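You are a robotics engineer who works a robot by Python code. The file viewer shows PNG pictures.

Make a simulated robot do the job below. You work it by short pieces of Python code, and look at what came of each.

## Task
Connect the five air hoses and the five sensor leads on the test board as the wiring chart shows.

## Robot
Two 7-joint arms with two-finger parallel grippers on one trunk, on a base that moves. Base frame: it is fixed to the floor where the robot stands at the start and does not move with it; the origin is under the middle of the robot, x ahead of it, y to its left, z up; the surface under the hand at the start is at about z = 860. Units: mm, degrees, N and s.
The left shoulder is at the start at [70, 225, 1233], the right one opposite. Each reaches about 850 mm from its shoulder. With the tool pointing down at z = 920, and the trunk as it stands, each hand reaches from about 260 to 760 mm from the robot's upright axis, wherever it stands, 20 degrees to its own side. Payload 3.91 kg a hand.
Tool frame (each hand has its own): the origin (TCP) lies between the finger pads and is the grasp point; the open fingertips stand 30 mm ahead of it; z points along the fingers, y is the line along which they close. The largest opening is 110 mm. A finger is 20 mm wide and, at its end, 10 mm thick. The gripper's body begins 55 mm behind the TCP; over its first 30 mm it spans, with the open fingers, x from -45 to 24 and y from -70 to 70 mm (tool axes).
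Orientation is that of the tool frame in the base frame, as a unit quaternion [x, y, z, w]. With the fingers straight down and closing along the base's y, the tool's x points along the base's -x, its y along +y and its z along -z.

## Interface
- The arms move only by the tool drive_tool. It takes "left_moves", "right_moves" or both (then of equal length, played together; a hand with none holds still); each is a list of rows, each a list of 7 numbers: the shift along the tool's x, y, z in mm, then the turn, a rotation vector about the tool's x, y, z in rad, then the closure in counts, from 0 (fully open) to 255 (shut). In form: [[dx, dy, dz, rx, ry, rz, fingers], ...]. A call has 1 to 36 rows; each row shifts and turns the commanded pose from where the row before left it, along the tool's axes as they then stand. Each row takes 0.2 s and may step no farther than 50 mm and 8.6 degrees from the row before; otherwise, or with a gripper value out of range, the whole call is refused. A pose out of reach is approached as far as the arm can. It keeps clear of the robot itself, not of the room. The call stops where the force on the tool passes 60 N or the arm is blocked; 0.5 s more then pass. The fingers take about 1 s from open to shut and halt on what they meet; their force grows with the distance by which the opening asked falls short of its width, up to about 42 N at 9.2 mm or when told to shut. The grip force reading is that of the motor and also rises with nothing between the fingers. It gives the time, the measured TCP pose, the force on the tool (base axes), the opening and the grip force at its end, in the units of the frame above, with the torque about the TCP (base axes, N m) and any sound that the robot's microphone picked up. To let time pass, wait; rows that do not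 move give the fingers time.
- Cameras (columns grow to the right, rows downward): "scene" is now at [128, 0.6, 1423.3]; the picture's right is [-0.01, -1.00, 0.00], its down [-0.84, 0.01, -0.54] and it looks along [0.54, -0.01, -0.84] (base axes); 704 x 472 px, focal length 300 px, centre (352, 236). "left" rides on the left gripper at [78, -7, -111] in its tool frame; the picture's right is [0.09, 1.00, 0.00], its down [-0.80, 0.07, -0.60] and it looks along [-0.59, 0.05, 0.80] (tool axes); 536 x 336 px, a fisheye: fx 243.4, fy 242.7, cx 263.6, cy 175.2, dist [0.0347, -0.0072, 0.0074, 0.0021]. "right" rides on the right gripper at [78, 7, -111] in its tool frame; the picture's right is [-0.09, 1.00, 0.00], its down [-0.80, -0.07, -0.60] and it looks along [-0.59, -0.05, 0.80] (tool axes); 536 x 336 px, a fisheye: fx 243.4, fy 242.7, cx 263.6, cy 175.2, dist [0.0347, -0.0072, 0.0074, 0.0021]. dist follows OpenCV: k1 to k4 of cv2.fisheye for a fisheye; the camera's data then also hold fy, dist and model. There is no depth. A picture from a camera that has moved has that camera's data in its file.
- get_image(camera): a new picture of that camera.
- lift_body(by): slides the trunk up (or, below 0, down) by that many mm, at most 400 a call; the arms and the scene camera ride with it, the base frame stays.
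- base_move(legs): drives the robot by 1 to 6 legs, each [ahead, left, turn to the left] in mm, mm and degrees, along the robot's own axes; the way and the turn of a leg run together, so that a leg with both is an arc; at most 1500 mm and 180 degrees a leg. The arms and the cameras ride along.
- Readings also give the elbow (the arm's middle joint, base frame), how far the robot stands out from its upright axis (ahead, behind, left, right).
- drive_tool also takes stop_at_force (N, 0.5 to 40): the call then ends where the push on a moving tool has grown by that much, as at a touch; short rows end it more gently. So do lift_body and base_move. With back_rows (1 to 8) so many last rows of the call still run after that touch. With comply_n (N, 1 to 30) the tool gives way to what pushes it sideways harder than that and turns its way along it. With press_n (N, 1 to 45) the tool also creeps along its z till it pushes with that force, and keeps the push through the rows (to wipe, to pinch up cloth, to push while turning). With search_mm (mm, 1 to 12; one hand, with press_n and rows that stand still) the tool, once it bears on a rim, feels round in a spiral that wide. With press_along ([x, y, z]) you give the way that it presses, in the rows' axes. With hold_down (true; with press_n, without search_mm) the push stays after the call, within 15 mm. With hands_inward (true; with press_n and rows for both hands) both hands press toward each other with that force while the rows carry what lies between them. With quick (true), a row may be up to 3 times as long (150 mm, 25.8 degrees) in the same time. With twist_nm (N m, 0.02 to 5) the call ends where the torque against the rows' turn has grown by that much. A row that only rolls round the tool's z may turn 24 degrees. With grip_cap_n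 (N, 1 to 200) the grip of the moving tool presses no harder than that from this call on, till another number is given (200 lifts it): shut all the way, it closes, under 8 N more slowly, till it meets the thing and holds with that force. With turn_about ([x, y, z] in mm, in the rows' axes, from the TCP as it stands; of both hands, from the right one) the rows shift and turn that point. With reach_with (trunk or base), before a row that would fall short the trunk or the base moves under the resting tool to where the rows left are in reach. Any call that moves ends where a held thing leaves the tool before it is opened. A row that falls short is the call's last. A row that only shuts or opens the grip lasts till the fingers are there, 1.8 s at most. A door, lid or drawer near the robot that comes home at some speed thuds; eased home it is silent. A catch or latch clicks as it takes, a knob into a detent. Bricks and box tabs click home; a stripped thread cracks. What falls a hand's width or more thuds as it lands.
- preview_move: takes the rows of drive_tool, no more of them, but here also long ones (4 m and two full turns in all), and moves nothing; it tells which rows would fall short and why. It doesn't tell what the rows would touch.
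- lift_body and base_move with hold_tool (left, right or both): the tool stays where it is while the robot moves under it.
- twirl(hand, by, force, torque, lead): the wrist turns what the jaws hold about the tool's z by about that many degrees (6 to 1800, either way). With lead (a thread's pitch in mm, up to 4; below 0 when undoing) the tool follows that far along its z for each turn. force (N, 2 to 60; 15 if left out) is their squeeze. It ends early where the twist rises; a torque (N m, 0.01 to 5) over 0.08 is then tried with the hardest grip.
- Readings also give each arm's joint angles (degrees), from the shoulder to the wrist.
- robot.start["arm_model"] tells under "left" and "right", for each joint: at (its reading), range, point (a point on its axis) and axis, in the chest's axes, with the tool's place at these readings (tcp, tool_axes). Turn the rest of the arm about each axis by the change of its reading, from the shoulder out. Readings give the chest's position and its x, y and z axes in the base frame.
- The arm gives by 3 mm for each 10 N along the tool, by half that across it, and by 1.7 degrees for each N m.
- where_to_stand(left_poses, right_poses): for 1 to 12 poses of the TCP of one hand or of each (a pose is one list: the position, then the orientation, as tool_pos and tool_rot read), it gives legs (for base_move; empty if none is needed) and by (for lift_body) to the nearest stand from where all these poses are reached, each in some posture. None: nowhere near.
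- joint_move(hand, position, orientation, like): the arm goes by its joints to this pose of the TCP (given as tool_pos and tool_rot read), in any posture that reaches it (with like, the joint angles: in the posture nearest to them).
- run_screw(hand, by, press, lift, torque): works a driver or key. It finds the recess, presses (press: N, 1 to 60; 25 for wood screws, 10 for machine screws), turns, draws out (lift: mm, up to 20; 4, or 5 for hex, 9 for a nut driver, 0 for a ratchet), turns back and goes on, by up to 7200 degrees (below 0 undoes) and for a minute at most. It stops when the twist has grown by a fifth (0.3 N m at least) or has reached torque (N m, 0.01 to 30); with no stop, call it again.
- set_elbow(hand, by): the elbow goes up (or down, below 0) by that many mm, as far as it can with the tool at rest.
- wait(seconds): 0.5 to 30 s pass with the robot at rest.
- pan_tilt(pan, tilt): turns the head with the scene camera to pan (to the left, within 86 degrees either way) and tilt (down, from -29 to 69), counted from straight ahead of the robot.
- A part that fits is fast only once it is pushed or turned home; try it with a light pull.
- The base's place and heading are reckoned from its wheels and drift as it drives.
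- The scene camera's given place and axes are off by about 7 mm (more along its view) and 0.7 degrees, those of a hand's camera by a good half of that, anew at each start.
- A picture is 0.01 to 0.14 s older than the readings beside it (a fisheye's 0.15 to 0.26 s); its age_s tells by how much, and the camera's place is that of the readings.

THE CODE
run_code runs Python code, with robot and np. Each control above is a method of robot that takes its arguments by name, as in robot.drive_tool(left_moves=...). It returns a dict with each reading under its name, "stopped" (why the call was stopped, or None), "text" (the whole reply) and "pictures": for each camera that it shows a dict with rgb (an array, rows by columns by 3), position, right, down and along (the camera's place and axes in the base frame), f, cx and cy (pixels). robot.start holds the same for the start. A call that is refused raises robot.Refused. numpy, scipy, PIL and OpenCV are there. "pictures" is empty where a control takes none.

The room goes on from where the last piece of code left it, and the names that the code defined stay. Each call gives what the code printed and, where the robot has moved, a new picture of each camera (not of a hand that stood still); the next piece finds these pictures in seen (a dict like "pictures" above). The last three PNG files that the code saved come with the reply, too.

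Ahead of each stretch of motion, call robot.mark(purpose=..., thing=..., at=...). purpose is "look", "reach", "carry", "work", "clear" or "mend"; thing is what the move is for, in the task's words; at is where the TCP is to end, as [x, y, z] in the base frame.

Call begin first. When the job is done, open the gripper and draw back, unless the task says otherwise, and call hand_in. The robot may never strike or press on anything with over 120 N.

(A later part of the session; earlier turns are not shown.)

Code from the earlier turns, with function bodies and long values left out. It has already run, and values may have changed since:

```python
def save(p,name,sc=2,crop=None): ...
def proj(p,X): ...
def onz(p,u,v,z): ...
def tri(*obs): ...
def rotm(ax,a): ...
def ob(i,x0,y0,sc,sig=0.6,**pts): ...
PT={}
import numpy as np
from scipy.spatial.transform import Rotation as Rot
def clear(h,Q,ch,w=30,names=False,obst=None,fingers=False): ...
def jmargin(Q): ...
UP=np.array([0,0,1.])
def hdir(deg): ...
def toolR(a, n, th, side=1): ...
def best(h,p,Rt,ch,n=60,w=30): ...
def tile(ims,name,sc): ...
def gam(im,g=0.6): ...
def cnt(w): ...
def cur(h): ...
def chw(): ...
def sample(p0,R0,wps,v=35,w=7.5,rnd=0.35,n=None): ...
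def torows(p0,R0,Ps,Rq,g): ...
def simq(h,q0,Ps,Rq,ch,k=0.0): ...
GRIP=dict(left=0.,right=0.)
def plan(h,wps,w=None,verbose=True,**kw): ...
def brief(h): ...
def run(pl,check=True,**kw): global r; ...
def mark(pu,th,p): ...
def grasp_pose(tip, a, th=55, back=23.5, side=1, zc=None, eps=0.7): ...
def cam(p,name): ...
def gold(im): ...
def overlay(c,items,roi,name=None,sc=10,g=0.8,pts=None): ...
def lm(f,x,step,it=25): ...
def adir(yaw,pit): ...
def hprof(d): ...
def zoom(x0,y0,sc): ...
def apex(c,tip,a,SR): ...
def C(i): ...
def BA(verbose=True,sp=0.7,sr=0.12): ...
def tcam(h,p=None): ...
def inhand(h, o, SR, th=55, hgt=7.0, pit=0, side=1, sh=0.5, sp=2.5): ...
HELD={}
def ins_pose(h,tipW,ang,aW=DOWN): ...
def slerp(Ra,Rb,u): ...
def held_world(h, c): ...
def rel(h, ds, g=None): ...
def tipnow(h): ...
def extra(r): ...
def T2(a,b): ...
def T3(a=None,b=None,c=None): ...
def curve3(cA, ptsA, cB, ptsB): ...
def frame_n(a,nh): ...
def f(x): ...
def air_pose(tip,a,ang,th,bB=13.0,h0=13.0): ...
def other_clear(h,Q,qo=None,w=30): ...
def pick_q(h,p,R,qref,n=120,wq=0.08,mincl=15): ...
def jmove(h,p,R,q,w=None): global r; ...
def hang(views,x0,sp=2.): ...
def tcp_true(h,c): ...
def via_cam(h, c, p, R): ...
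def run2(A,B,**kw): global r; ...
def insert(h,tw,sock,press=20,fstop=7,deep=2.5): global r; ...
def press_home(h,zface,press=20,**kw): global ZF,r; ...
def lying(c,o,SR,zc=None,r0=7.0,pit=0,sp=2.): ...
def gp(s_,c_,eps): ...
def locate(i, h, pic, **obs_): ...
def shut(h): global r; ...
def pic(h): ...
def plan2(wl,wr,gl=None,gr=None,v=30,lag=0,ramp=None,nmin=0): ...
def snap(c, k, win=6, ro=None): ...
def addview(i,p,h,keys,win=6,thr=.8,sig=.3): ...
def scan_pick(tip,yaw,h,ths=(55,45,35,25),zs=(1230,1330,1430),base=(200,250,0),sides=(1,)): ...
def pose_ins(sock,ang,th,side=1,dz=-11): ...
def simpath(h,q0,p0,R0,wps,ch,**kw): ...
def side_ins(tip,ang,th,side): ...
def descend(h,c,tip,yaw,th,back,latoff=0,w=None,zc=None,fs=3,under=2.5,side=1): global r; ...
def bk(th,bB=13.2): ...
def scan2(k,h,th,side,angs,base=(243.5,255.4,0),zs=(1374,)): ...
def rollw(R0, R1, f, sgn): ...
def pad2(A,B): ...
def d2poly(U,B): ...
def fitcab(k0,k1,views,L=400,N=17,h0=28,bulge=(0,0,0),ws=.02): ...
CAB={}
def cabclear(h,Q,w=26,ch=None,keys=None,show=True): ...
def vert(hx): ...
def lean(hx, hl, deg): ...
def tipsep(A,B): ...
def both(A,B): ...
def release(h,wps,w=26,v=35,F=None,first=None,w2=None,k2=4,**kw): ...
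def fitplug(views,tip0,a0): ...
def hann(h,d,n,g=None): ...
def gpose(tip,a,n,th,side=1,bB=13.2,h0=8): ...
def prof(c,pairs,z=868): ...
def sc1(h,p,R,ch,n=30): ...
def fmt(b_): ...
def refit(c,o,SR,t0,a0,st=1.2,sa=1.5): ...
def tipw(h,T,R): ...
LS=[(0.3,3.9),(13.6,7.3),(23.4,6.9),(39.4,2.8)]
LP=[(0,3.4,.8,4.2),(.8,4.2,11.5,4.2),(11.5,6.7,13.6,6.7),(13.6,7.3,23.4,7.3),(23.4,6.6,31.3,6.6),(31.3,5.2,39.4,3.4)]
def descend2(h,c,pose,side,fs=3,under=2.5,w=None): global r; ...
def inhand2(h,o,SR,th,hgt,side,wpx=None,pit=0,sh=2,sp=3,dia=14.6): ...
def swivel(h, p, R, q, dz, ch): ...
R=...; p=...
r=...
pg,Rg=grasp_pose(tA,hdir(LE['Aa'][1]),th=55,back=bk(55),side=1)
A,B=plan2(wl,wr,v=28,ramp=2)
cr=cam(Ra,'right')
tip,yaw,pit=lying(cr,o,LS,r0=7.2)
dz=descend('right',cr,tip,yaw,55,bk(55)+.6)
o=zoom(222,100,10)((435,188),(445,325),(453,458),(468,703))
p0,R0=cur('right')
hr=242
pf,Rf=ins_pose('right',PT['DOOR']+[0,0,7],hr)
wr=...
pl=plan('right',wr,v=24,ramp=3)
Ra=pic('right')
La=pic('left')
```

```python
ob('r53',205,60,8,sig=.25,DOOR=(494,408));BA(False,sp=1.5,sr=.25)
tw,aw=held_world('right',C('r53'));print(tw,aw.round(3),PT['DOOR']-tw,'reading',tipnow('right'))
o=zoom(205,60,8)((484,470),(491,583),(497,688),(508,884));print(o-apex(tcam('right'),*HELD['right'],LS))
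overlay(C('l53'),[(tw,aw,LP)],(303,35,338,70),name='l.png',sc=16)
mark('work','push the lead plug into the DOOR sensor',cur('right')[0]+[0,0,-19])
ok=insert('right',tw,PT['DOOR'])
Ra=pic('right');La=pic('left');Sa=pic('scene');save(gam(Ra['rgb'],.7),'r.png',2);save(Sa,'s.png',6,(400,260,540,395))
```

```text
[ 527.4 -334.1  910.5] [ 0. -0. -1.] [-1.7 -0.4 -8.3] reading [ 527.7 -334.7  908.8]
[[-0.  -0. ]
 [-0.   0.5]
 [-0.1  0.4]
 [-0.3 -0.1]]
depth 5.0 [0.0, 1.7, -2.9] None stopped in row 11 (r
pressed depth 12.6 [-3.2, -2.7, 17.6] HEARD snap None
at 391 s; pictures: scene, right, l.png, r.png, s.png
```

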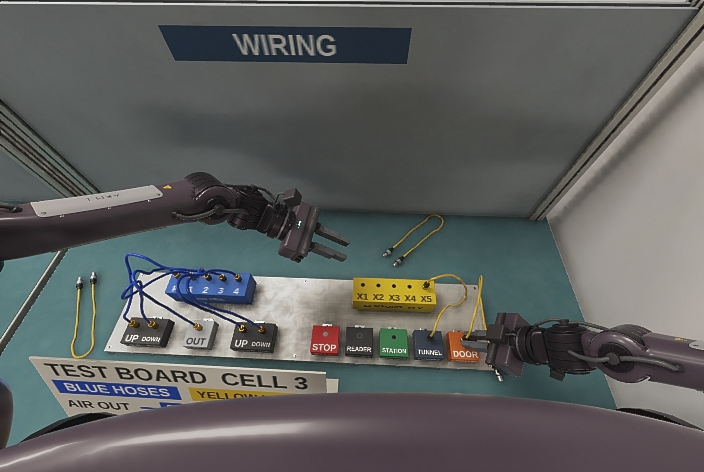

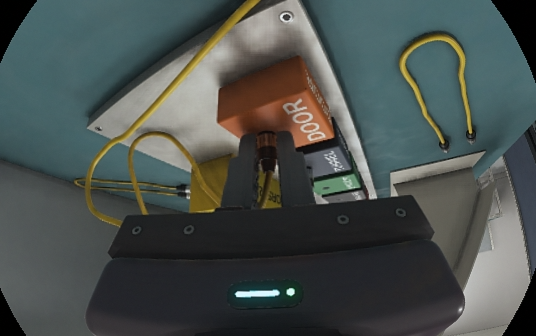

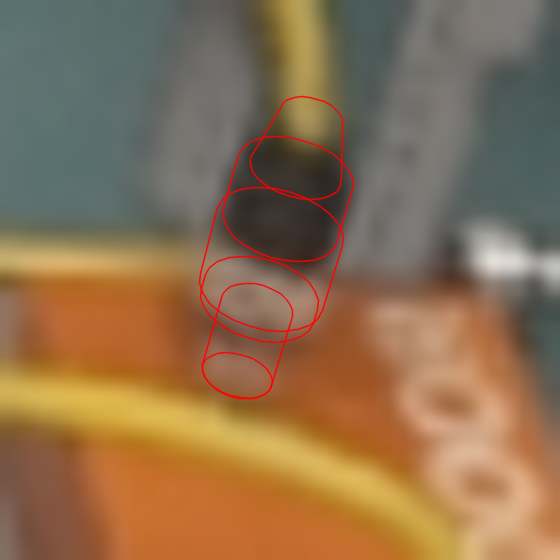

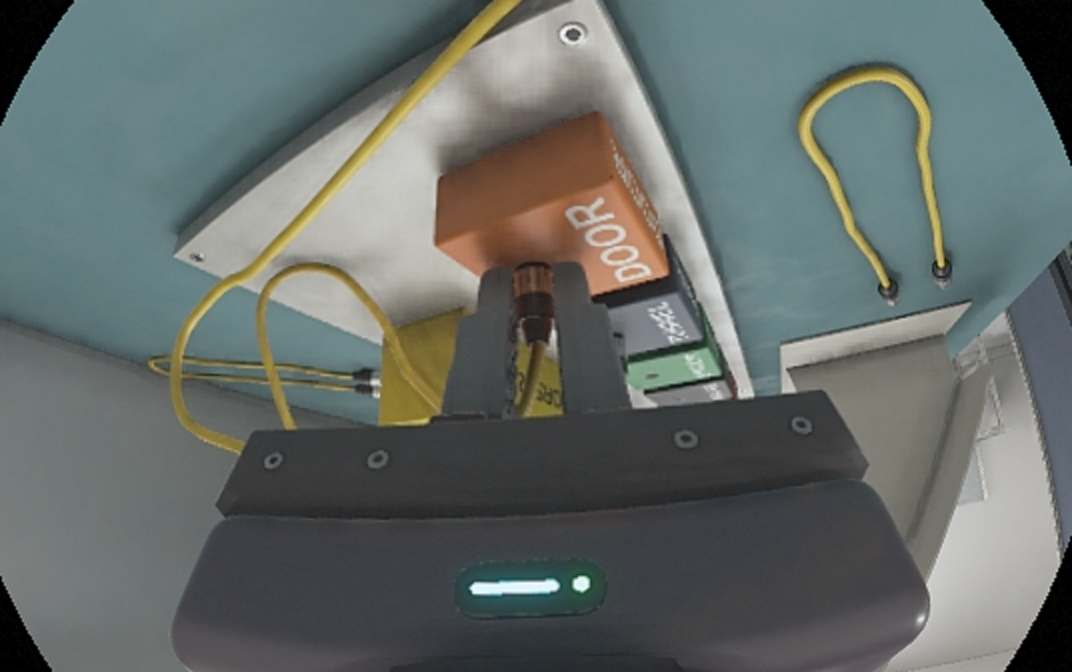

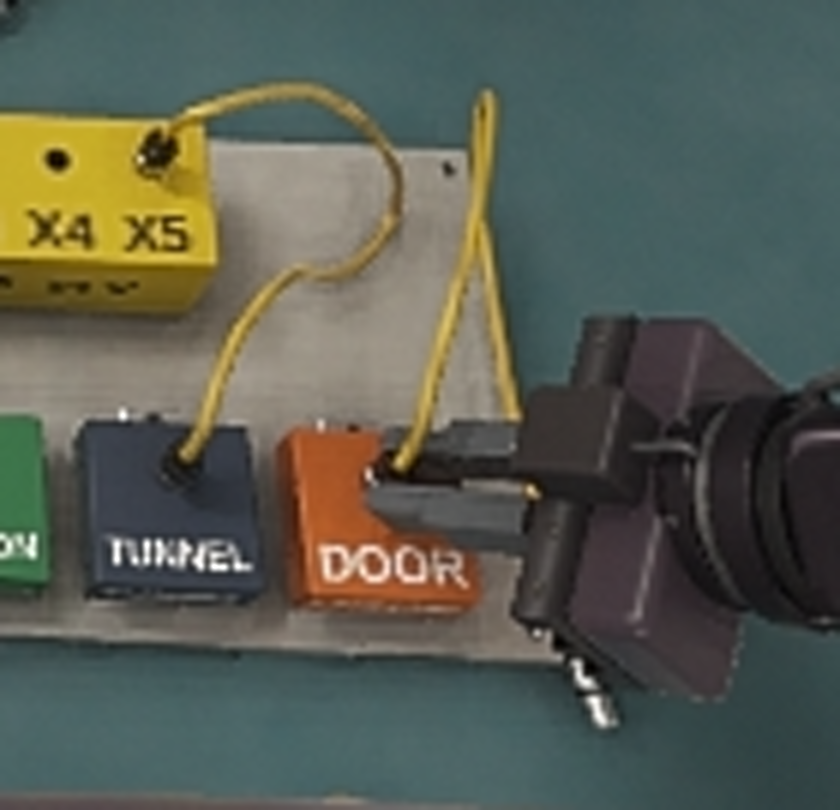

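```python
addview('s54',Sa,'scene',['X1','X2','X3','X4','STOP','STATION'],win=3);BA(False,sp=1.5,sr=.25);cs=C('s54');zz=zoom(400,260,6)
T=onz(cs,*zz((607,726))[0],867);M=onz(cs,*zz((578,670))[0],869);print(T,M,np.degrees(np.arctan2(*(T-M)[1::-1])))
cl_=C('l53');zl=zoom(290,10,7);print(tri((cs,*zz((607,726))[0]),(cl_,*zl((348,294))[0])),tri((cs,*zz((578,670))[0]),(cl_,*zl((308,288))[0])))
cr=cam(Ra,'right');print('board corner',onz(cr,296,-3,869),onz(cr,88,124,869),onz(cr,256,2,869))
save(gam(Sa['rgb'],.7),'s.png',20,(482,358,512,390))
ch=chw();yw=np.degrees(np.arctan2(*(T-M)[1::-1]))
for th,sd in((45,1),(35,1),(25,1),(45,-1),(35,-1),(25,-1)):
    b_=best('right',*grasp_pose(T,hdir(yw),th=th,back=bk(th),side=sd),ch,80);print(th,sd,b_ and (b_[0].round().astype(int).tolist(),int(b_[1]),str(b_[2]),int(b_[3])))
```

```text
s54 X1 [0.3, -0.1] q63.0; X2 [0.3, 0.0] q74.1; X3 [0.3, -0.1] q99.5; X4 [0.3, -0.1] q92.7; STOP [0.3, -0.2] q17.4; STATION [0.3, -0.1] q30.2
[ 443.6 -413.1  867. ] [ 462.9 -406.6  869. ] -161.22194010552457
(array([ 442.4, -411.1,  868.9]), [1.4, 1.4]) (array([ 461.3, -402.7,  876.7]), [0.7, 0.7])
board corner [ 468. -397.  869.] [ 674.5 -411.5  869. ] [ 486.7 -405.2  869. ]
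45 1 ([68, 29, -133, 73, -74, 17, 116], -1, 'sens', 10)
35 1 ([69, 40, -127, 85, -69, 4, 119], 12, 'sens', 14)
25 1 ([63, 51, -116, 95, -67, -10, 116], 24, 'sens', 17)
45 -1 ([68, 29, -133, 73, -74, 17, -64], 13, 'sens', 10)
35 -1 ([71, 39, -130, 86, -67, 6, -60], 24, 'sens', 16)
25 -1 ([72, 48, -130, 96, -60, -5, -60], 33, 'sens', 17)
at 391 s; pictures: s.png
```

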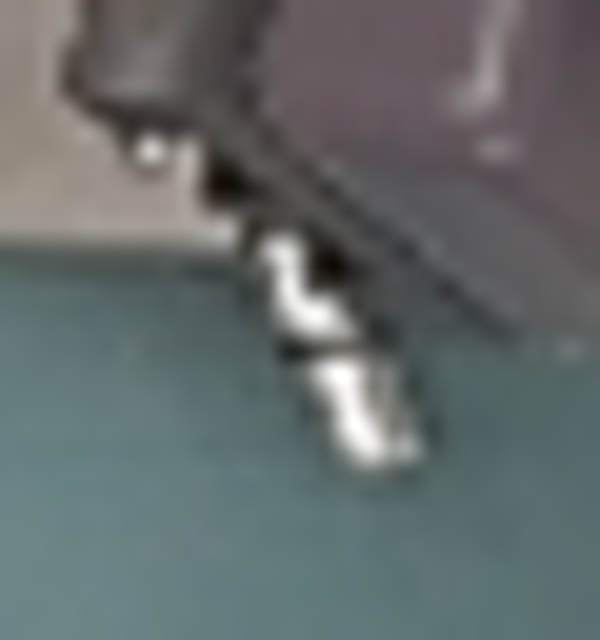

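```python
CAB['l2']=np.array([(526,-335,930),(530,-336,960),(555,-342,985),(600,-355,985),(645,-378,960),(660,-395,915),(630,-400,880),(570,-400,873),(485,-398,878)],float)
t2=np.array([443,-412,868.]);a2=adir(199,-15)
def nroll(a,deg):
    nu=frame_n(a,UP);return nu*np.cos(np.radians(deg))+np.cross(nu,a)*np.sin(np.radians(deg))
n2=nroll(a2,18);print(a2,n2)
pg,Rg=gpose(t2,a2,n2,36,1,bB=13.8,h0=7.5);print([(pg+Rg@np.array([x,y,30.])).round().tolist() for x in(-10,10) for y in(-23,23)])
pR,RR=cur('right')
wr=[(pR-65*RR[:,2],RR),(np.array([478,-405,985.]),rollw(RR,Rg,.7,1)),(pg-42*Rg[:,2],Rg),(pg-28*Rg[:,2],Rg)]
plr=release('right',wr,w=26,v=24);cabclear('right',plr['Q'][3:],keys=['l1','l2']);print(plr['Q'][::3].round())
q=simpath('right',plr['Q'][-1],*wr[-1],[(pg,Rg)],ch);cabclear('right',[q],keys=['l1','l2'])
```

```text
[-0.9 -0.3 -0.3] [-0.1 -0.4  0.9]
[[480.0, -420.0, 862.0], [463.0, -380.0, 876.0], [464.0, -429.0, 869.0], [446.0, -389.0, 882.0]]
plan 14 rows ok True clear 12 rwall@3 jm 13 qend [  56   63 -100   95  -70    0   93]
  cables {'l1': (80, 10, 32), 'l2': (14, 10, 32)}
[[  47.   84. -110.  114.   -8.    0.   39.]
 [  50.   95. -107.  121.  -17.    3.   40.]
 [  55.   91. -101.  121.  -40.   -3.   61.]
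 [  58.   81.  -98.  114.  -61.   -0.   81.]
 [  57.   64. -100.   96.  -71.    1.   93.]]
  sim 3 ok True clear 42 sens@2 jm 16 [  53   61 -101   92  -66   -1   92]
  cables {'l1': (78, 0, 32), 'l2': (9, 0, 32)}
at 391 s; pictures: none, as the robot has not moved
```

```python
mark('reach','second plug of the DOOR lead',pg)
run(plr)
Ra=pic('right');Sa=pic('scene');La=pic('left');save(gam(Ra['rgb'],.7),'r.png',8,(205,70,335,210));save(Sa,'s.png',6,(400,260,540,395));save(gam(La['rgb'],.7),'l.png',10,(290,10,380,90))
```

```text
right t 395.8 stop None pos [ 487.1 -411.1  927.9] F [-0.5, -0.3, 0.0] w 26.1 gf 0.0 q [ 54  64 -98  96 -71  -1  93] elb [421.5, -569.3, 1343.2] chest z 1432.2 {}
  err [-1.1  0.2  3.8] rot [-0.6  0.7 -0.2]
at 396 s; pictures: scene, right, r.png, s.png, l.png
```

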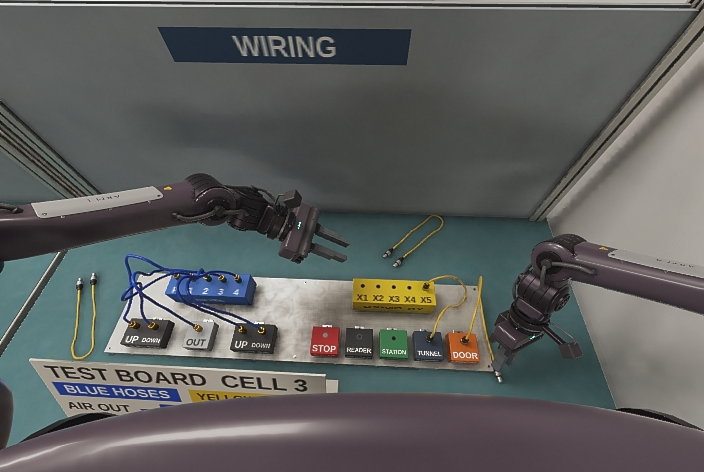

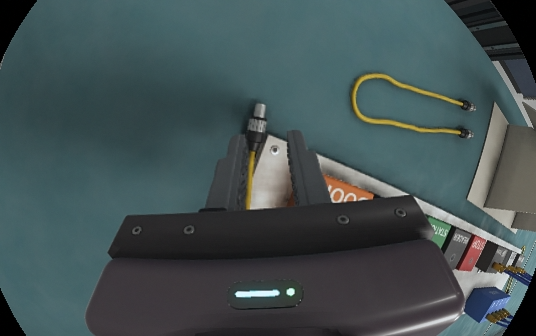

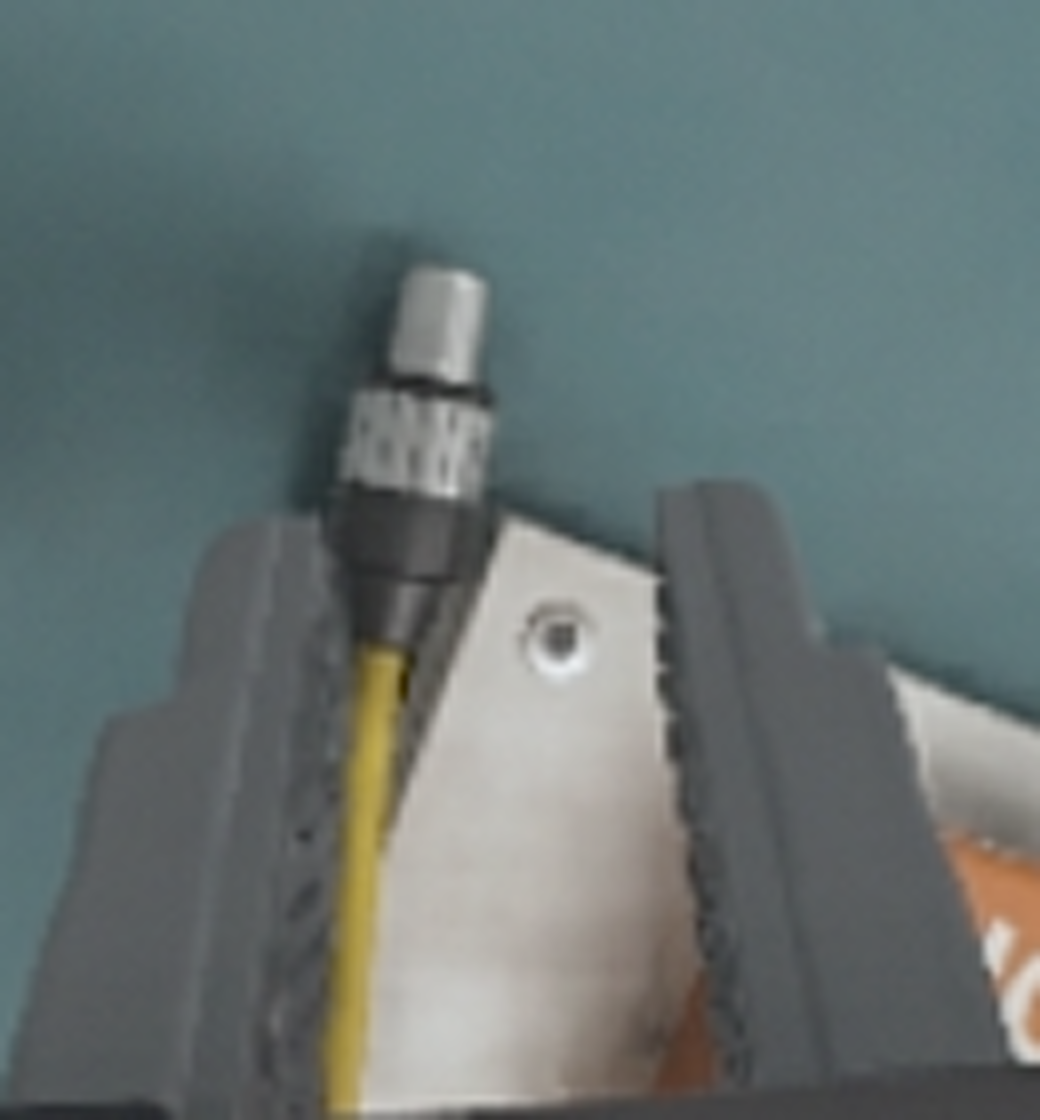

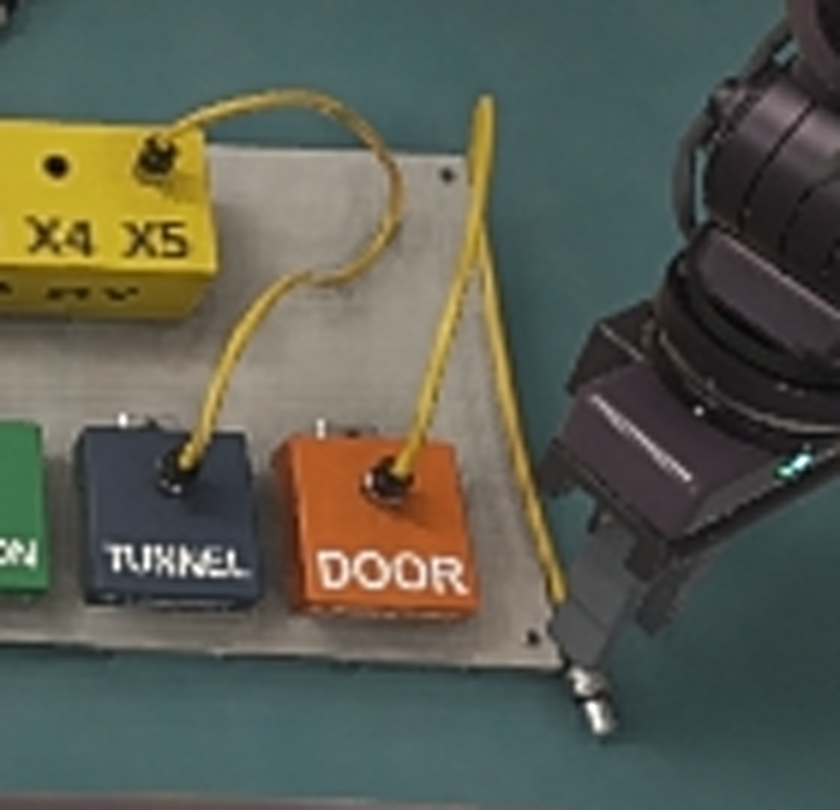

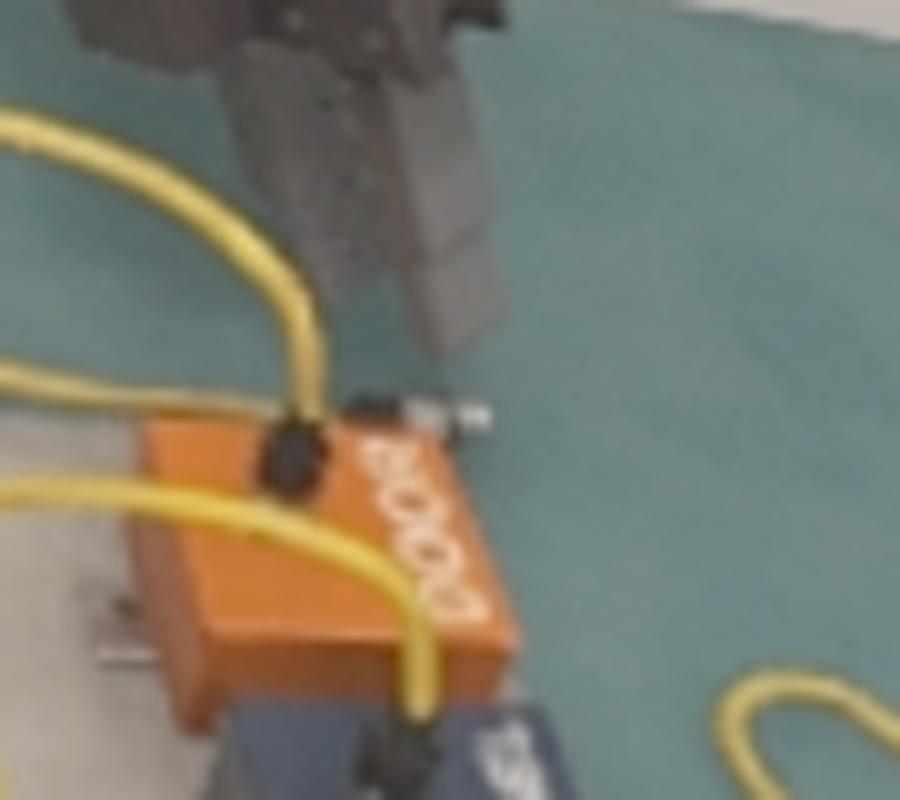

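```python
cr=cam(Ra,'right');z8=zoom(205,70,8);o=z8((447,266),(425,393),(408,490),(383,650))
tip,yaw,pit=lying(cr,o,LS,r0=7.3,sp=6)
K=onz(cr,*z8((505,512))[0],869);K2=onz(cr,*z8((1035,718))[0],869);K3=onz(cr,*z8((390,835))[0],869);print('corner',K,K2,K3)
a=hdir(yaw);l=np.cross(UP,a)
for X in(K,K2,K3): print('behind tip %.1f, left %.1f'%((tip-X)@a,(X-tip)@l))
overlay(cr,[(tip,adir(yaw,pit),LP)],(230,90,300,170),name='r.png',sc=12)
```

```text
lying [ 443.4 -413.1  866.3 -172.5   -2.8] res [-0.1 -0.2  0.  -0.1  0.2  0.4 -0.2 -0.  -0.1 -0.5]
corner [ 465.5 -400.1  869. ] [ 468.5 -332.1  869. ] [ 500.8 -401.5  869. ]
behind tip 23.5, left -9.9
behind tip 35.4, left -77.0
behind tip 58.3, left -4.0
at 396 s; pictures: r.png
```

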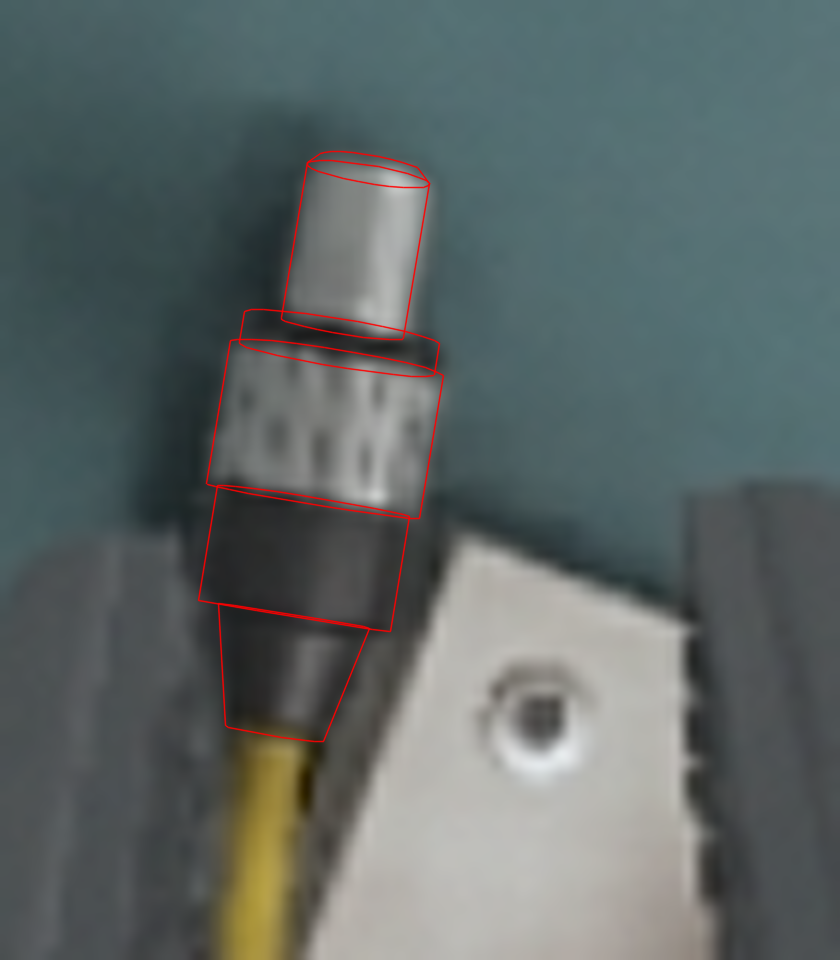

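```python
pose=grasp_pose(tip*[1,1,0]+[0,0,867.3],hdir(yaw),th=10,back=20,eps=0)
pg,Rg=via_cam('right',cr,*pose);p0,R0=cur('right')
b2=best('right',*grasp_pose(np.array([425,-447,867.3]),hdir(172),th=48,back=bk(48)),chw(),80);print(b2)
zs=[30,22,16,11,7,4.5,2.8,1.4,0,-1.2,-2.5]
Ps=np.array([pg+[0,0,z_] for z_ in zs]);Ps[0]=p0+(Ps[1]-p0)*.45+[0,0,3];Ps[1,:2]+=(p0-pg)[:2]*.2
Rq=[slerp(R0,Rg,f) for f in(.33,.66,.95)]+[Rg]*(len(zs)-3)
print(np.degrees(Rot.from_matrix(R0.T@Rg).magnitude()),[min((P+R_@np.array([x,y,30.]))[2] for x in(-10,10) for y in(-23,23)).round(1) for P,R_ in zip(Ps,Rq)])
Q,OK=simq('right',np.array(r['right_joint angles']),Ps,Rq,chw());print(OK.all(),jmargin(Q).min(),clear('right',Q,chw(),26).min());cabclear('right',Q,keys=['l2'])
mark('mend','second plug of the DOOR lead, drawn off the board corner',pg)
r=robot.drive_tool(right_moves=torows(p0,R0,Ps,Rq,GRIP['right']),stop_at_force=3);p,R=cur('right');print('corner z',(p+R@np.array([-10,0,30]))[2],p-pg,r['stopped'])
if (p-pg)[2]<4: shut('right')
Ra=pic('right');save(gam(Ra['rgb'],.7),'r.png',8,(205,70,335,210))
```

```text
(array([  65.5,   -2.4,  131.8,   66.2,   67. ,   34.4, -146. ]), np.float64(21.476603198594837), np.str_('sens'), np.float64(15.243997603059285))
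26.746749432932745 [np.float64(888.5), np.float64(878.9), np.float64(874.8), np.float64(870.2), np.float64(866.2), np.float64(863.7), np.float64(862.0), np.float64(860.6), np.float64(859.2), np.float64(858.0), np.float64(856.7)]
True 18.351748771481198 33.766534555211706
  cables {'l2': (17, 10, 33)}
Traceback (most recent call last):
  File "code206", line 10, in <module>
    r=robot.drive_tool(right_moves=torows(p0,R0,Ps,Rq,GRIP['right']),stop_at_force=3);p,R=cur('right');print('corner z',(p+R@np.array([-10,0,30]))[2],p-pg,r['stopped'])
Refused: row 1 steps farther than a row can; nothing moved
at 396 s; pictures: scene
```

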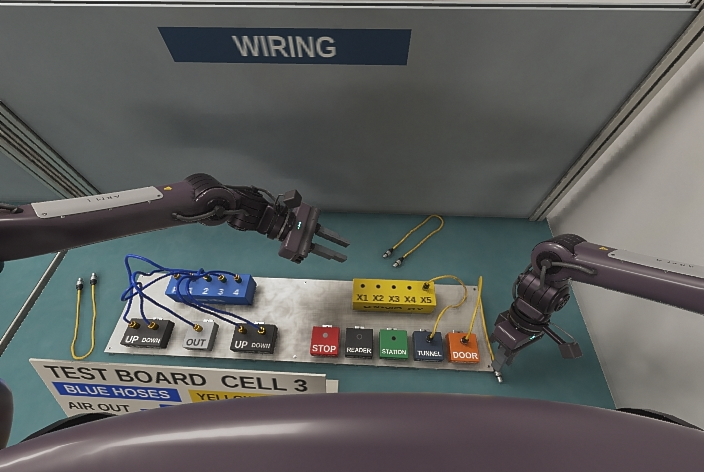

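```python
zs=[33,28,23,18,13,8.5,5,3,1.5,0,-1.2,-2.5]
Ps=np.array([pg+[0,0,z_] for z_ in zs]);fs=(.27,.55,.83,1)
for k,f in enumerate((.7,.38,.12)): Ps[k,:2]+=(p0-pg)[:2]*f
Rq=[slerp(R0,Rg,f) for f in fs]+[Rg]*(len(zs)-4)
print([min((P+R_@np.array([x,y,30.]))[2] for x in(-10,10) for y in(-23,23)).round(1).item() for P,R_ in zip(Ps,Rq)])
r=robot.drive_tool(right_moves=torows(p0,R0,Ps,Rq,GRIP['right']),stop_at_force=3);p,R=cur('right');print('corner z',(p+R@np.array([-10,0,30]))[2],p-pg,r['stopped'])
if (p-pg)[2]<4: shut('right')
Ra=pic('right');save(gam(Ra['rgb'],.7),'r.png',8,(205,70,335,210))
```

```text
[887.7, 884.2, 881.0, 877.2, 872.2, 867.7, 864.2, 862.2, 860.7, 859.2, 858.0, 856.7]
corner z 860.51135777372 [-0.2 -1.3  1.3] stopped in row 11 (right hand): the force on the tool changed by as much as was asked; the commanded pose now lies on the row's line, as far along as the tool got
shut 12.6 42.3 [0.0, 0.1, 0.1]
at 400 s; pictures: scene, right, r.png
```

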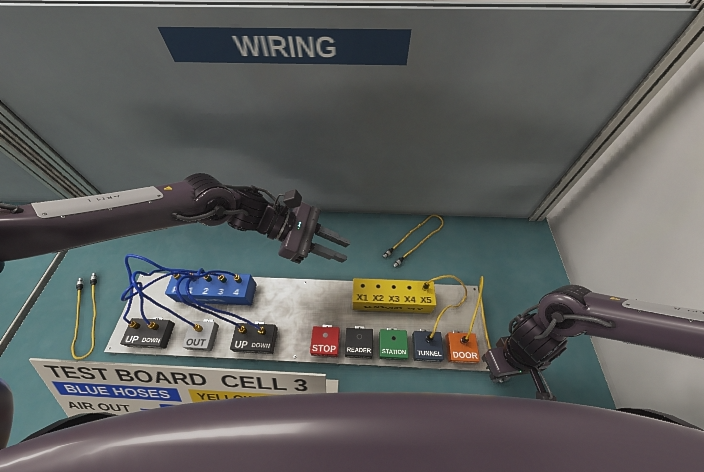

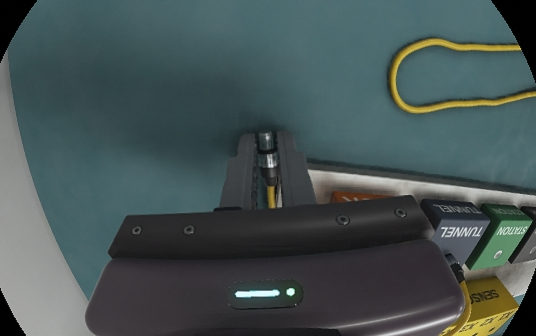

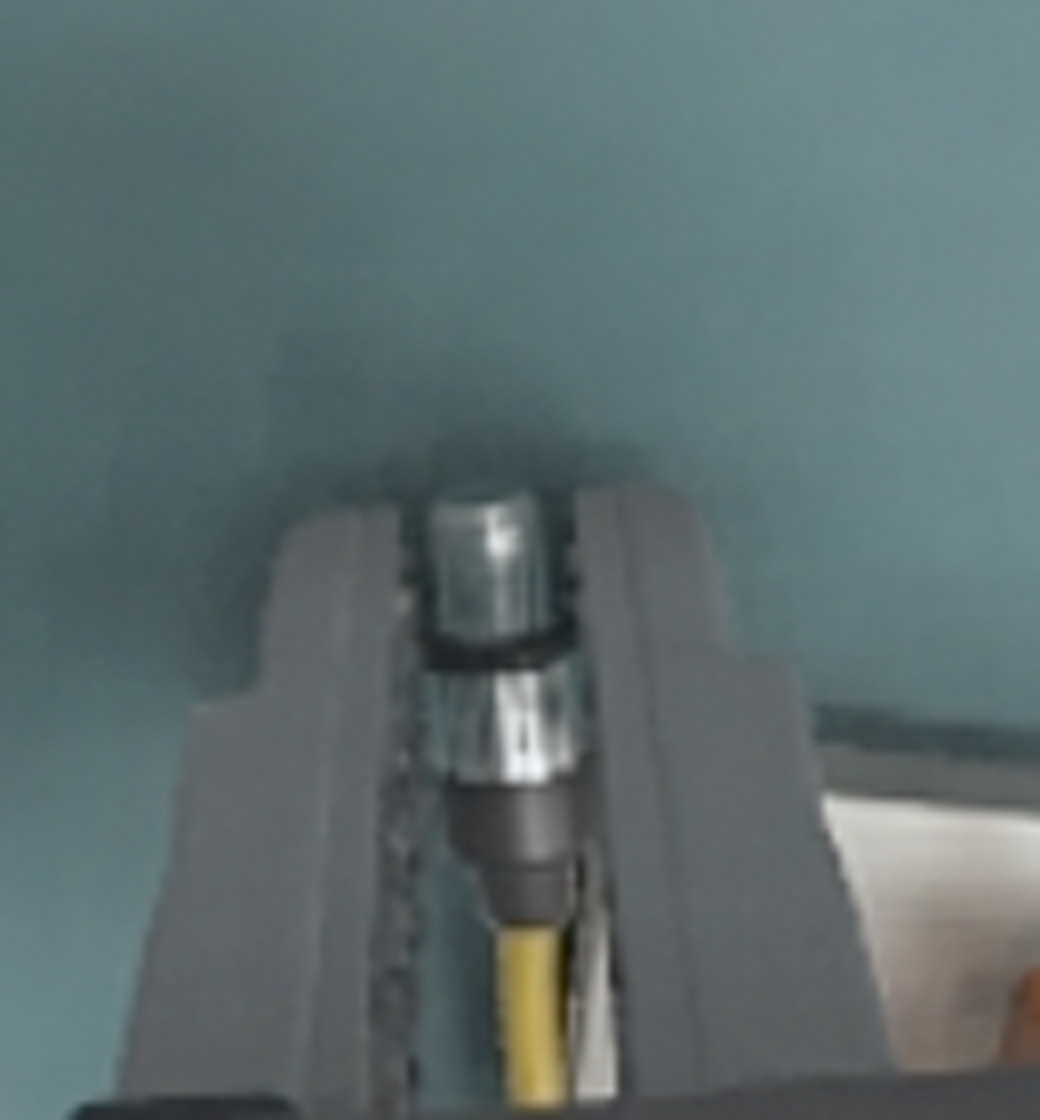

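```python
p0,R0=cur('right');tw0=p0+R0@(np.array([-10,0,30.])+toolR(np.array([1.,0,0]),UP,10,1).T@np.array([20.5,0,7.]))
yw1=172;Rz=rotm(UP,np.radians(yw1-(yaw%360)));tw1=np.array([428,-448,tw0[2]+.5]);p1=tw1+Rz@(p0-tw0);R1=Rz@R0
f=np.array([.06,.25,.52,.78,.95,1]);Ps=[p0+(p1-p0)*x+[0,0,z] for x,z in zip(f,(2,3,3,3,1.5,0))];Rq=[slerp(R0,R1,x) for x in f]
rows=torows(p0,R0,np.array(Ps),Rq,255.)+[[0,0,0,0,0,0,cnt(26)]]
TH=44;p2,R2=grasp_pose(np.array([*tw1[:2],867.3]),hdir(yw1),th=TH,back=bk(TH)+.6,eps=0);p2=p2+[0,0,5]
A1=p1+R1@np.array([-10,0,30.]);A2=p2+R2@np.array([-10,0,30.])
f=np.array([.12,.34,.57,.8,.95,1]);R3=[slerp(R1,R2,x) for x in f];P3=[A1+(A2-A1)*min(1,x*1.6)-R_@np.array([-10,0,30.]) for x,R_ in zip(f,R3)]
rows+=torows(p1,R1,np.array(P3),R3,cnt(26))
Q,OK=simq('right',np.array(r['right_joint angles']),np.array(Ps+P3),Rq+R3,chw());print(OK.all(),jmargin(Q).min(),Q[-1].round(),clear('right',Q,chw(),26,True));cabclear('right',Q,keys=['l2'])
print([(p2+R2@np.array([-45,y,-55.])).round() for y in(-70,70)])
print(robot.preview_move(right_moves=rows)['text'][:300])
```

```text
True 0.5000000000000568 [  51.   49. -100.   65.  -83.   11.  113.] (array([39.5, 38.1, 34.1, 30.7, 29.1, 28.9, 33.5, 39.8, 35.1, 29.3, 26. , 25.2]), array(['sens', 'rwall', 'rwall', 'rwall', 'rwall', 'rwall', 'rwall', 'sens', 'sens', 'sens', 'sens', 'sens'], dtype='<U5'))
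  cables {'l2': (21, 0, 33)}
[array([ 530., -533.,  902.]), array([ 549., -394.,  902.])]
every row is in reach
at 400 s; pictures: scene
```

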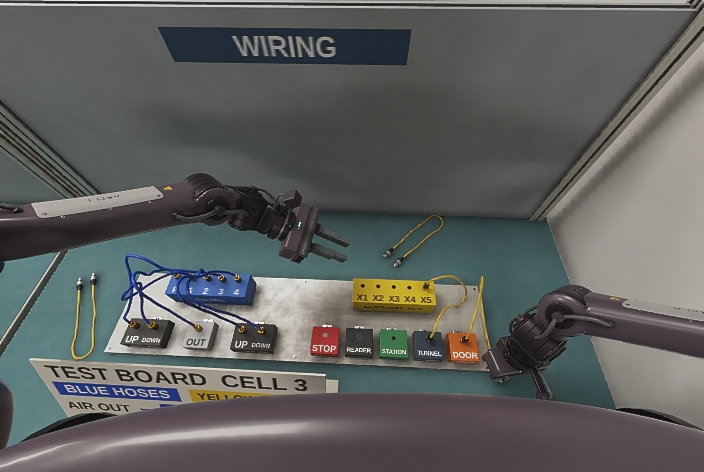

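```python
yw1=168;Rz=rotm(UP,np.radians(yw1-(yaw%360)));tw1=np.array([428,-443,tw0[2]+.5]);p1=tw1+Rz@(p0-tw0);R1=Rz@R0
f=np.array([.06,.25,.52,.78,.95,1]);Ps=[p0+(p1-p0)*x+[0,0,z] for x,z in zip(f,(2,3,3,3,1.5,0))];Rq=[slerp(R0,R1,x) for x in f]
rows=torows(p0,R0,np.array(Ps),Rq,255.)+[[0,0,0,0,0,0,cnt(26)]]
TH=38;p2,R2=grasp_pose(np.array([*tw1[:2],867.3]),hdir(yw1),th=TH,back=bk(TH)+.6,eps=0);p2=p2+[0,0,5]
A1=p1+R1@np.array([-10,0,30.]);A2=p2+R2@np.array([-10,0,30.])
f=np.array([.15,.42,.7,.92,1]);R3=[slerp(R1,R2,x) for x in f];P3=[A1+(A2-A1)*min(1,x*1.6)-R_@np.array([-10,0,30.]) for x,R_ in zip(f,R3)]
rows+=torows(p1,R1,np.array(P3),R3,cnt(26))
Q,OK=simq('right',np.array(r['right_joint angles']),np.array(Ps+P3),Rq+R3,chw());print(OK.all(),jmargin(Q).min(),Q[-1].round(),clear('right',Q,chw(),26).min())
r=robot.drive_tool(right_moves=rows);GRIP['right']=cnt(26);brief('right')
Ra=pic('right');save(gam(Ra['rgb'],.7),'r.png',9,(215,90,325,210))
```

```text
True 6.587010986196589 [ 50.  56. -98.  75. -77.   8. 119.] 28.917247599289936
right t 403.1 stop None pos [ 466.9 -451.5  896.4] F [0.6, 0.2, 0.4] w 25.5 gf 0.0 q [  51   56 -100   77  -76    9  120] elb [437.3, -551.6, 1312.6] chest z 1431.6 {}
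at 403 s; pictures: scene, right, r.png
```

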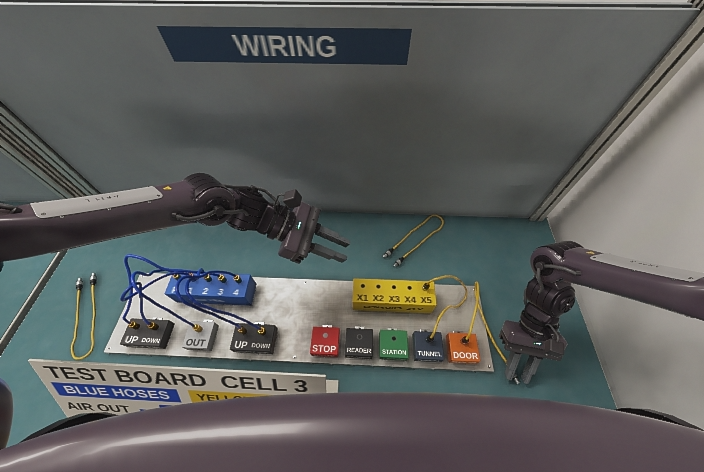

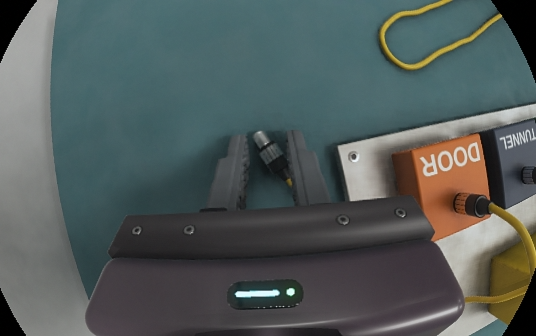

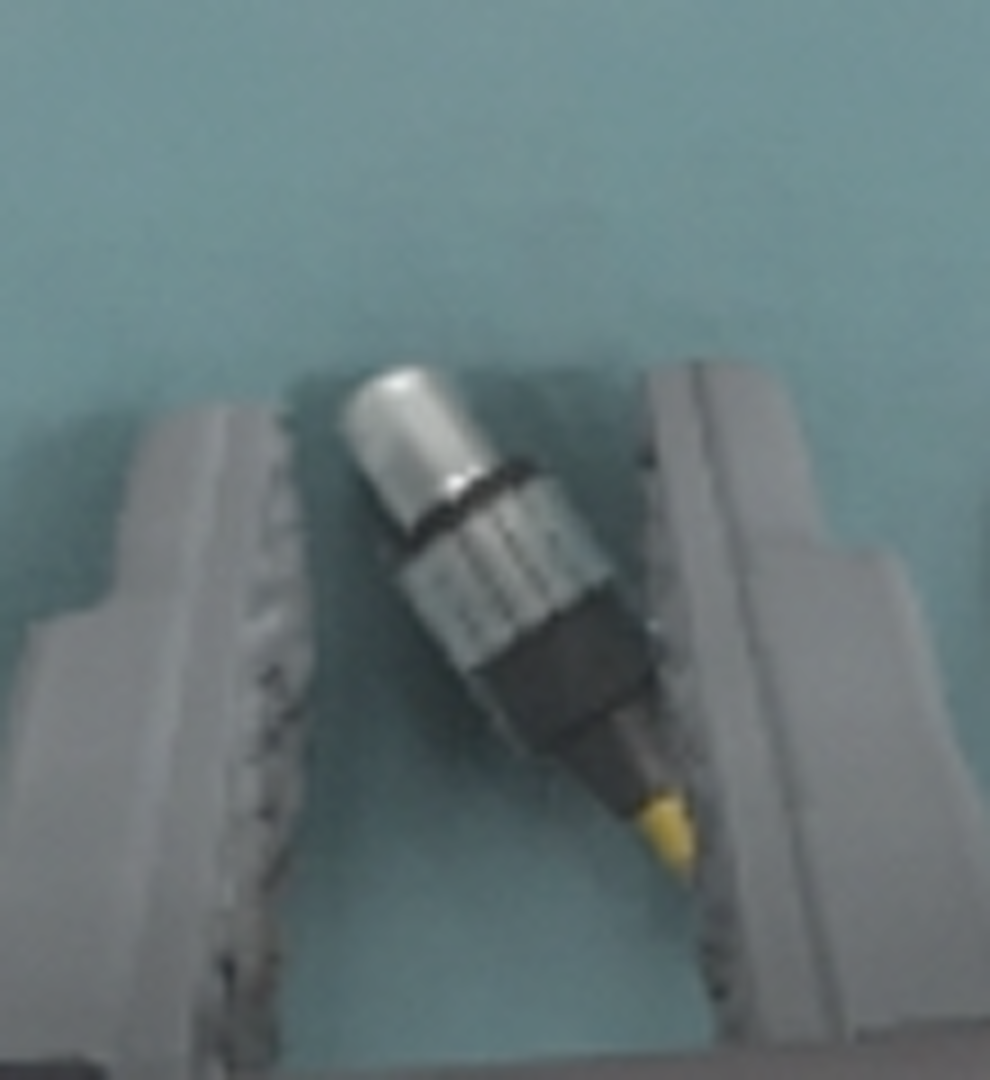

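```python
cr=cam(Ra,'right');o=zoom(215,90,9)((380,382),(473,522),(540,625),(660,803))
tip,yaw,pit=lying(cr,o,LS,r0=7.3,sp=6)
yw2=182;TH=36;mid=tip-21.5*adir(yaw,pit);tv=mid+21.5*hdir(yw2);tv[2]=867.3
pose=grasp_pose(tv,hdir(yw2),th=TH,back=bk(TH)+1.2,eps=0);pg,Rg=via_cam('right',cr,*pose);p0,R0=cur('right');print(pg-p0,(pg+Rg@np.array([-10,0,30]))[2])
print([(pg+Rg@np.array([x,y,z])).round().tolist() for x,z in((-45,-55),(-10,30)) for y in((-70,70) if z<0 else(-23,23))])
Ps=np.array([p0+(pg-p0)*[f,f,0] for f in(.3,.7,1)]+[pg+[0,0,z] for z in(3,1.5,0,-1.2,-2.5)]);Rq=[slerp(R0,Rg,f) for f in(.3,.7,1)]+[Rg]*5
Q,OK=simq('right',np.array(r['right_joint angles']),Ps,Rq,chw());print(OK.all(),jmargin(Q).min(),Q[-1].round(),clear('right',Q,chw(),26).min())
mark('reach','second plug of the DOOR lead',pg)
r=robot.drive_tool(right_moves=torows(p0,R0,Ps,Rq,GRIP['right']),stop_at_force=3);p,R=cur('right');print('corner z',(p+R@np.array([-10,0,30]))[2],p-pg,r['stopped'])
if (p-pg)[2]<3.5: shut('right')
Ra=pic('right');save(gam(Ra['rgb'],.7),'r.png',10,(222,95,312,200))
```

```text
lying [ 438.2 -451.2  866.8 -163.4   -0. ] res [-0.4 -0.4 -0.8 -1.2  0.8  0.6  0.4  1.  -0.7 -0. ]
[ 9.7  7.  -5.6] 860.6658362157094
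[[548.0, -512.0, 909.0], [543.0, -372.0, 909.0], [468.0, -468.0, 861.0], [466.0, -422.0, 861.0]]
True 5.829463092774446 [  53.   52. -103.   77.  -77.    1.  114.] 11.316538081752839
corner z 860.3517158847559 [ 1.6 -0.2 -0.3] stopped in row 7 (right hand): the force on the tool changed by as much as was asked; the commanded pose now lies on the row's line, as far along as the tool got
shut 12.6 42.1 [0.7, 0.5, 1.1]
at 406 s; pictures: scene, right, r.png
```

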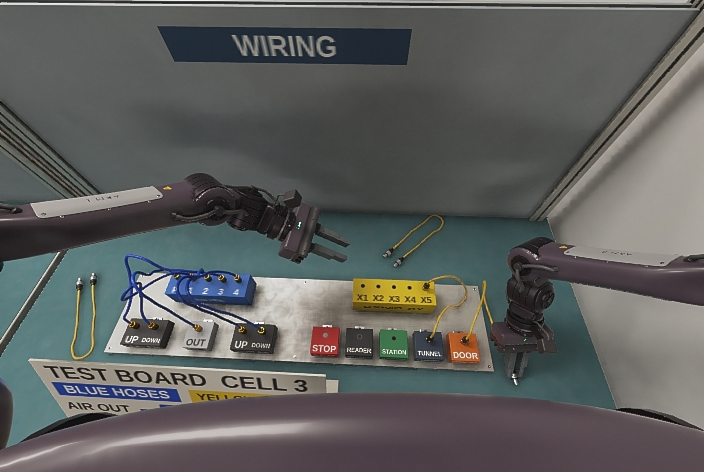

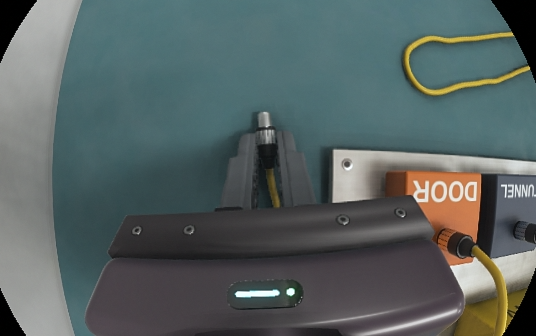

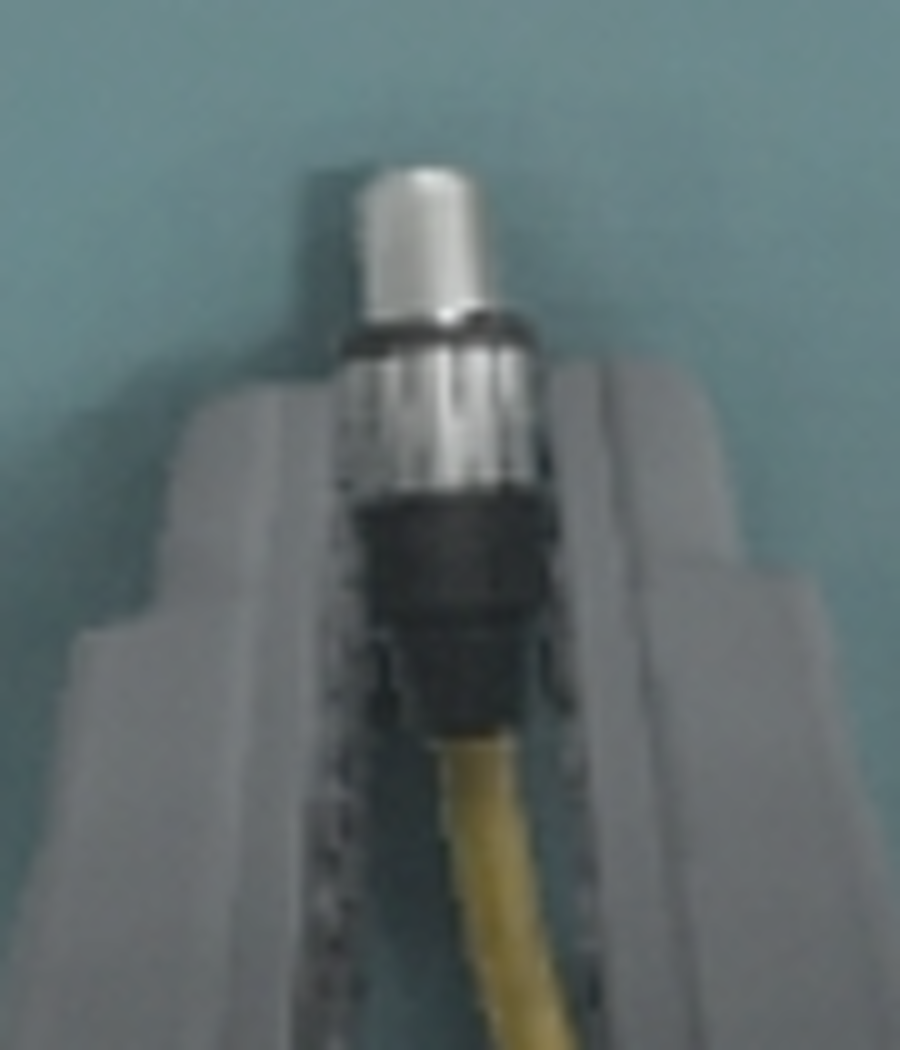

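```python
import inspect
o=zoom(222,95,10)((421,166),(439,345),(451,491),(473,737)); HELD['right']=inhand2('right',o,LS,36,7,1,sh=.6); print(HELD)
```

```text
inhand [31.2  6.7 -0.1 -1.8  0.5] res [ 0.1 -0.7 -0.3 -0.5  0.   0.2  0.1  0.9 -0.5 -0.6 -0.1  0.3  0. ] width px 21.6
{'left': (array([-19.9,   0.6,  42.1]), array([-0.9,  0. ,  0.5])), 'right': (array([18.8, -0. , 43.4]), array([ 0.8, -0. ,  0.6]))}
at 406 s; pictures: none, as the robot has not moved
```

```python
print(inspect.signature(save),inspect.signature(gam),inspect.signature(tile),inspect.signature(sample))
ps=pic('scene');pl_=pic('left');pr=pic('right')
from PIL import Image
Image.fromarray(ps['rgb']).resize((1408,944),Image.LANCZOS).save('s.png')
Image.fromarray(pl_['rgb']).resize((1072,672),Image.LANCZOS).save('l.png')
Image.fromarray(pr['rgb']).resize((1072,672),Image.LANCZOS).save('r.png')
print(cur('right'),cur('left'),r['right_joint angles'],r['left_joint angles'],chw(),tipnow('right'))
print(CAB['l2'].round())
print(CAB['l1'].round())
```

```text
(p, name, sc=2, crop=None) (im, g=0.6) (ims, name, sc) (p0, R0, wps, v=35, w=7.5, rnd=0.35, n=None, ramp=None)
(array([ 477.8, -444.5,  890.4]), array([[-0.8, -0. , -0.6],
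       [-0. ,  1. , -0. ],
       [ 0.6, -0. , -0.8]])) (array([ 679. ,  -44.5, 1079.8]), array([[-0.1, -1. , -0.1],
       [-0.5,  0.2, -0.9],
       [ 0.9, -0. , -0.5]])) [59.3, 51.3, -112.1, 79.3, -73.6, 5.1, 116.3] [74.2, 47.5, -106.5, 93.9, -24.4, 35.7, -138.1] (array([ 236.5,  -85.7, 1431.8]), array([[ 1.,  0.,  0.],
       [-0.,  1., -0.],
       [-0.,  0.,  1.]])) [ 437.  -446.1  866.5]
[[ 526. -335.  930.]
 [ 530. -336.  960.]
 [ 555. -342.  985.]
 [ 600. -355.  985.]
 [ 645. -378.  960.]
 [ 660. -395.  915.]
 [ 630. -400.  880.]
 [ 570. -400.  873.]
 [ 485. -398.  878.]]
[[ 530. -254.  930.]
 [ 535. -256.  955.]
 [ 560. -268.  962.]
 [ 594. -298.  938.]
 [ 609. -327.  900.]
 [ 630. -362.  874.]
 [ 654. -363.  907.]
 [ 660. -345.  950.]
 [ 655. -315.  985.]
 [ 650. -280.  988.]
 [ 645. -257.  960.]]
at 406 s; pictures: s.png, l.png, r.png
```

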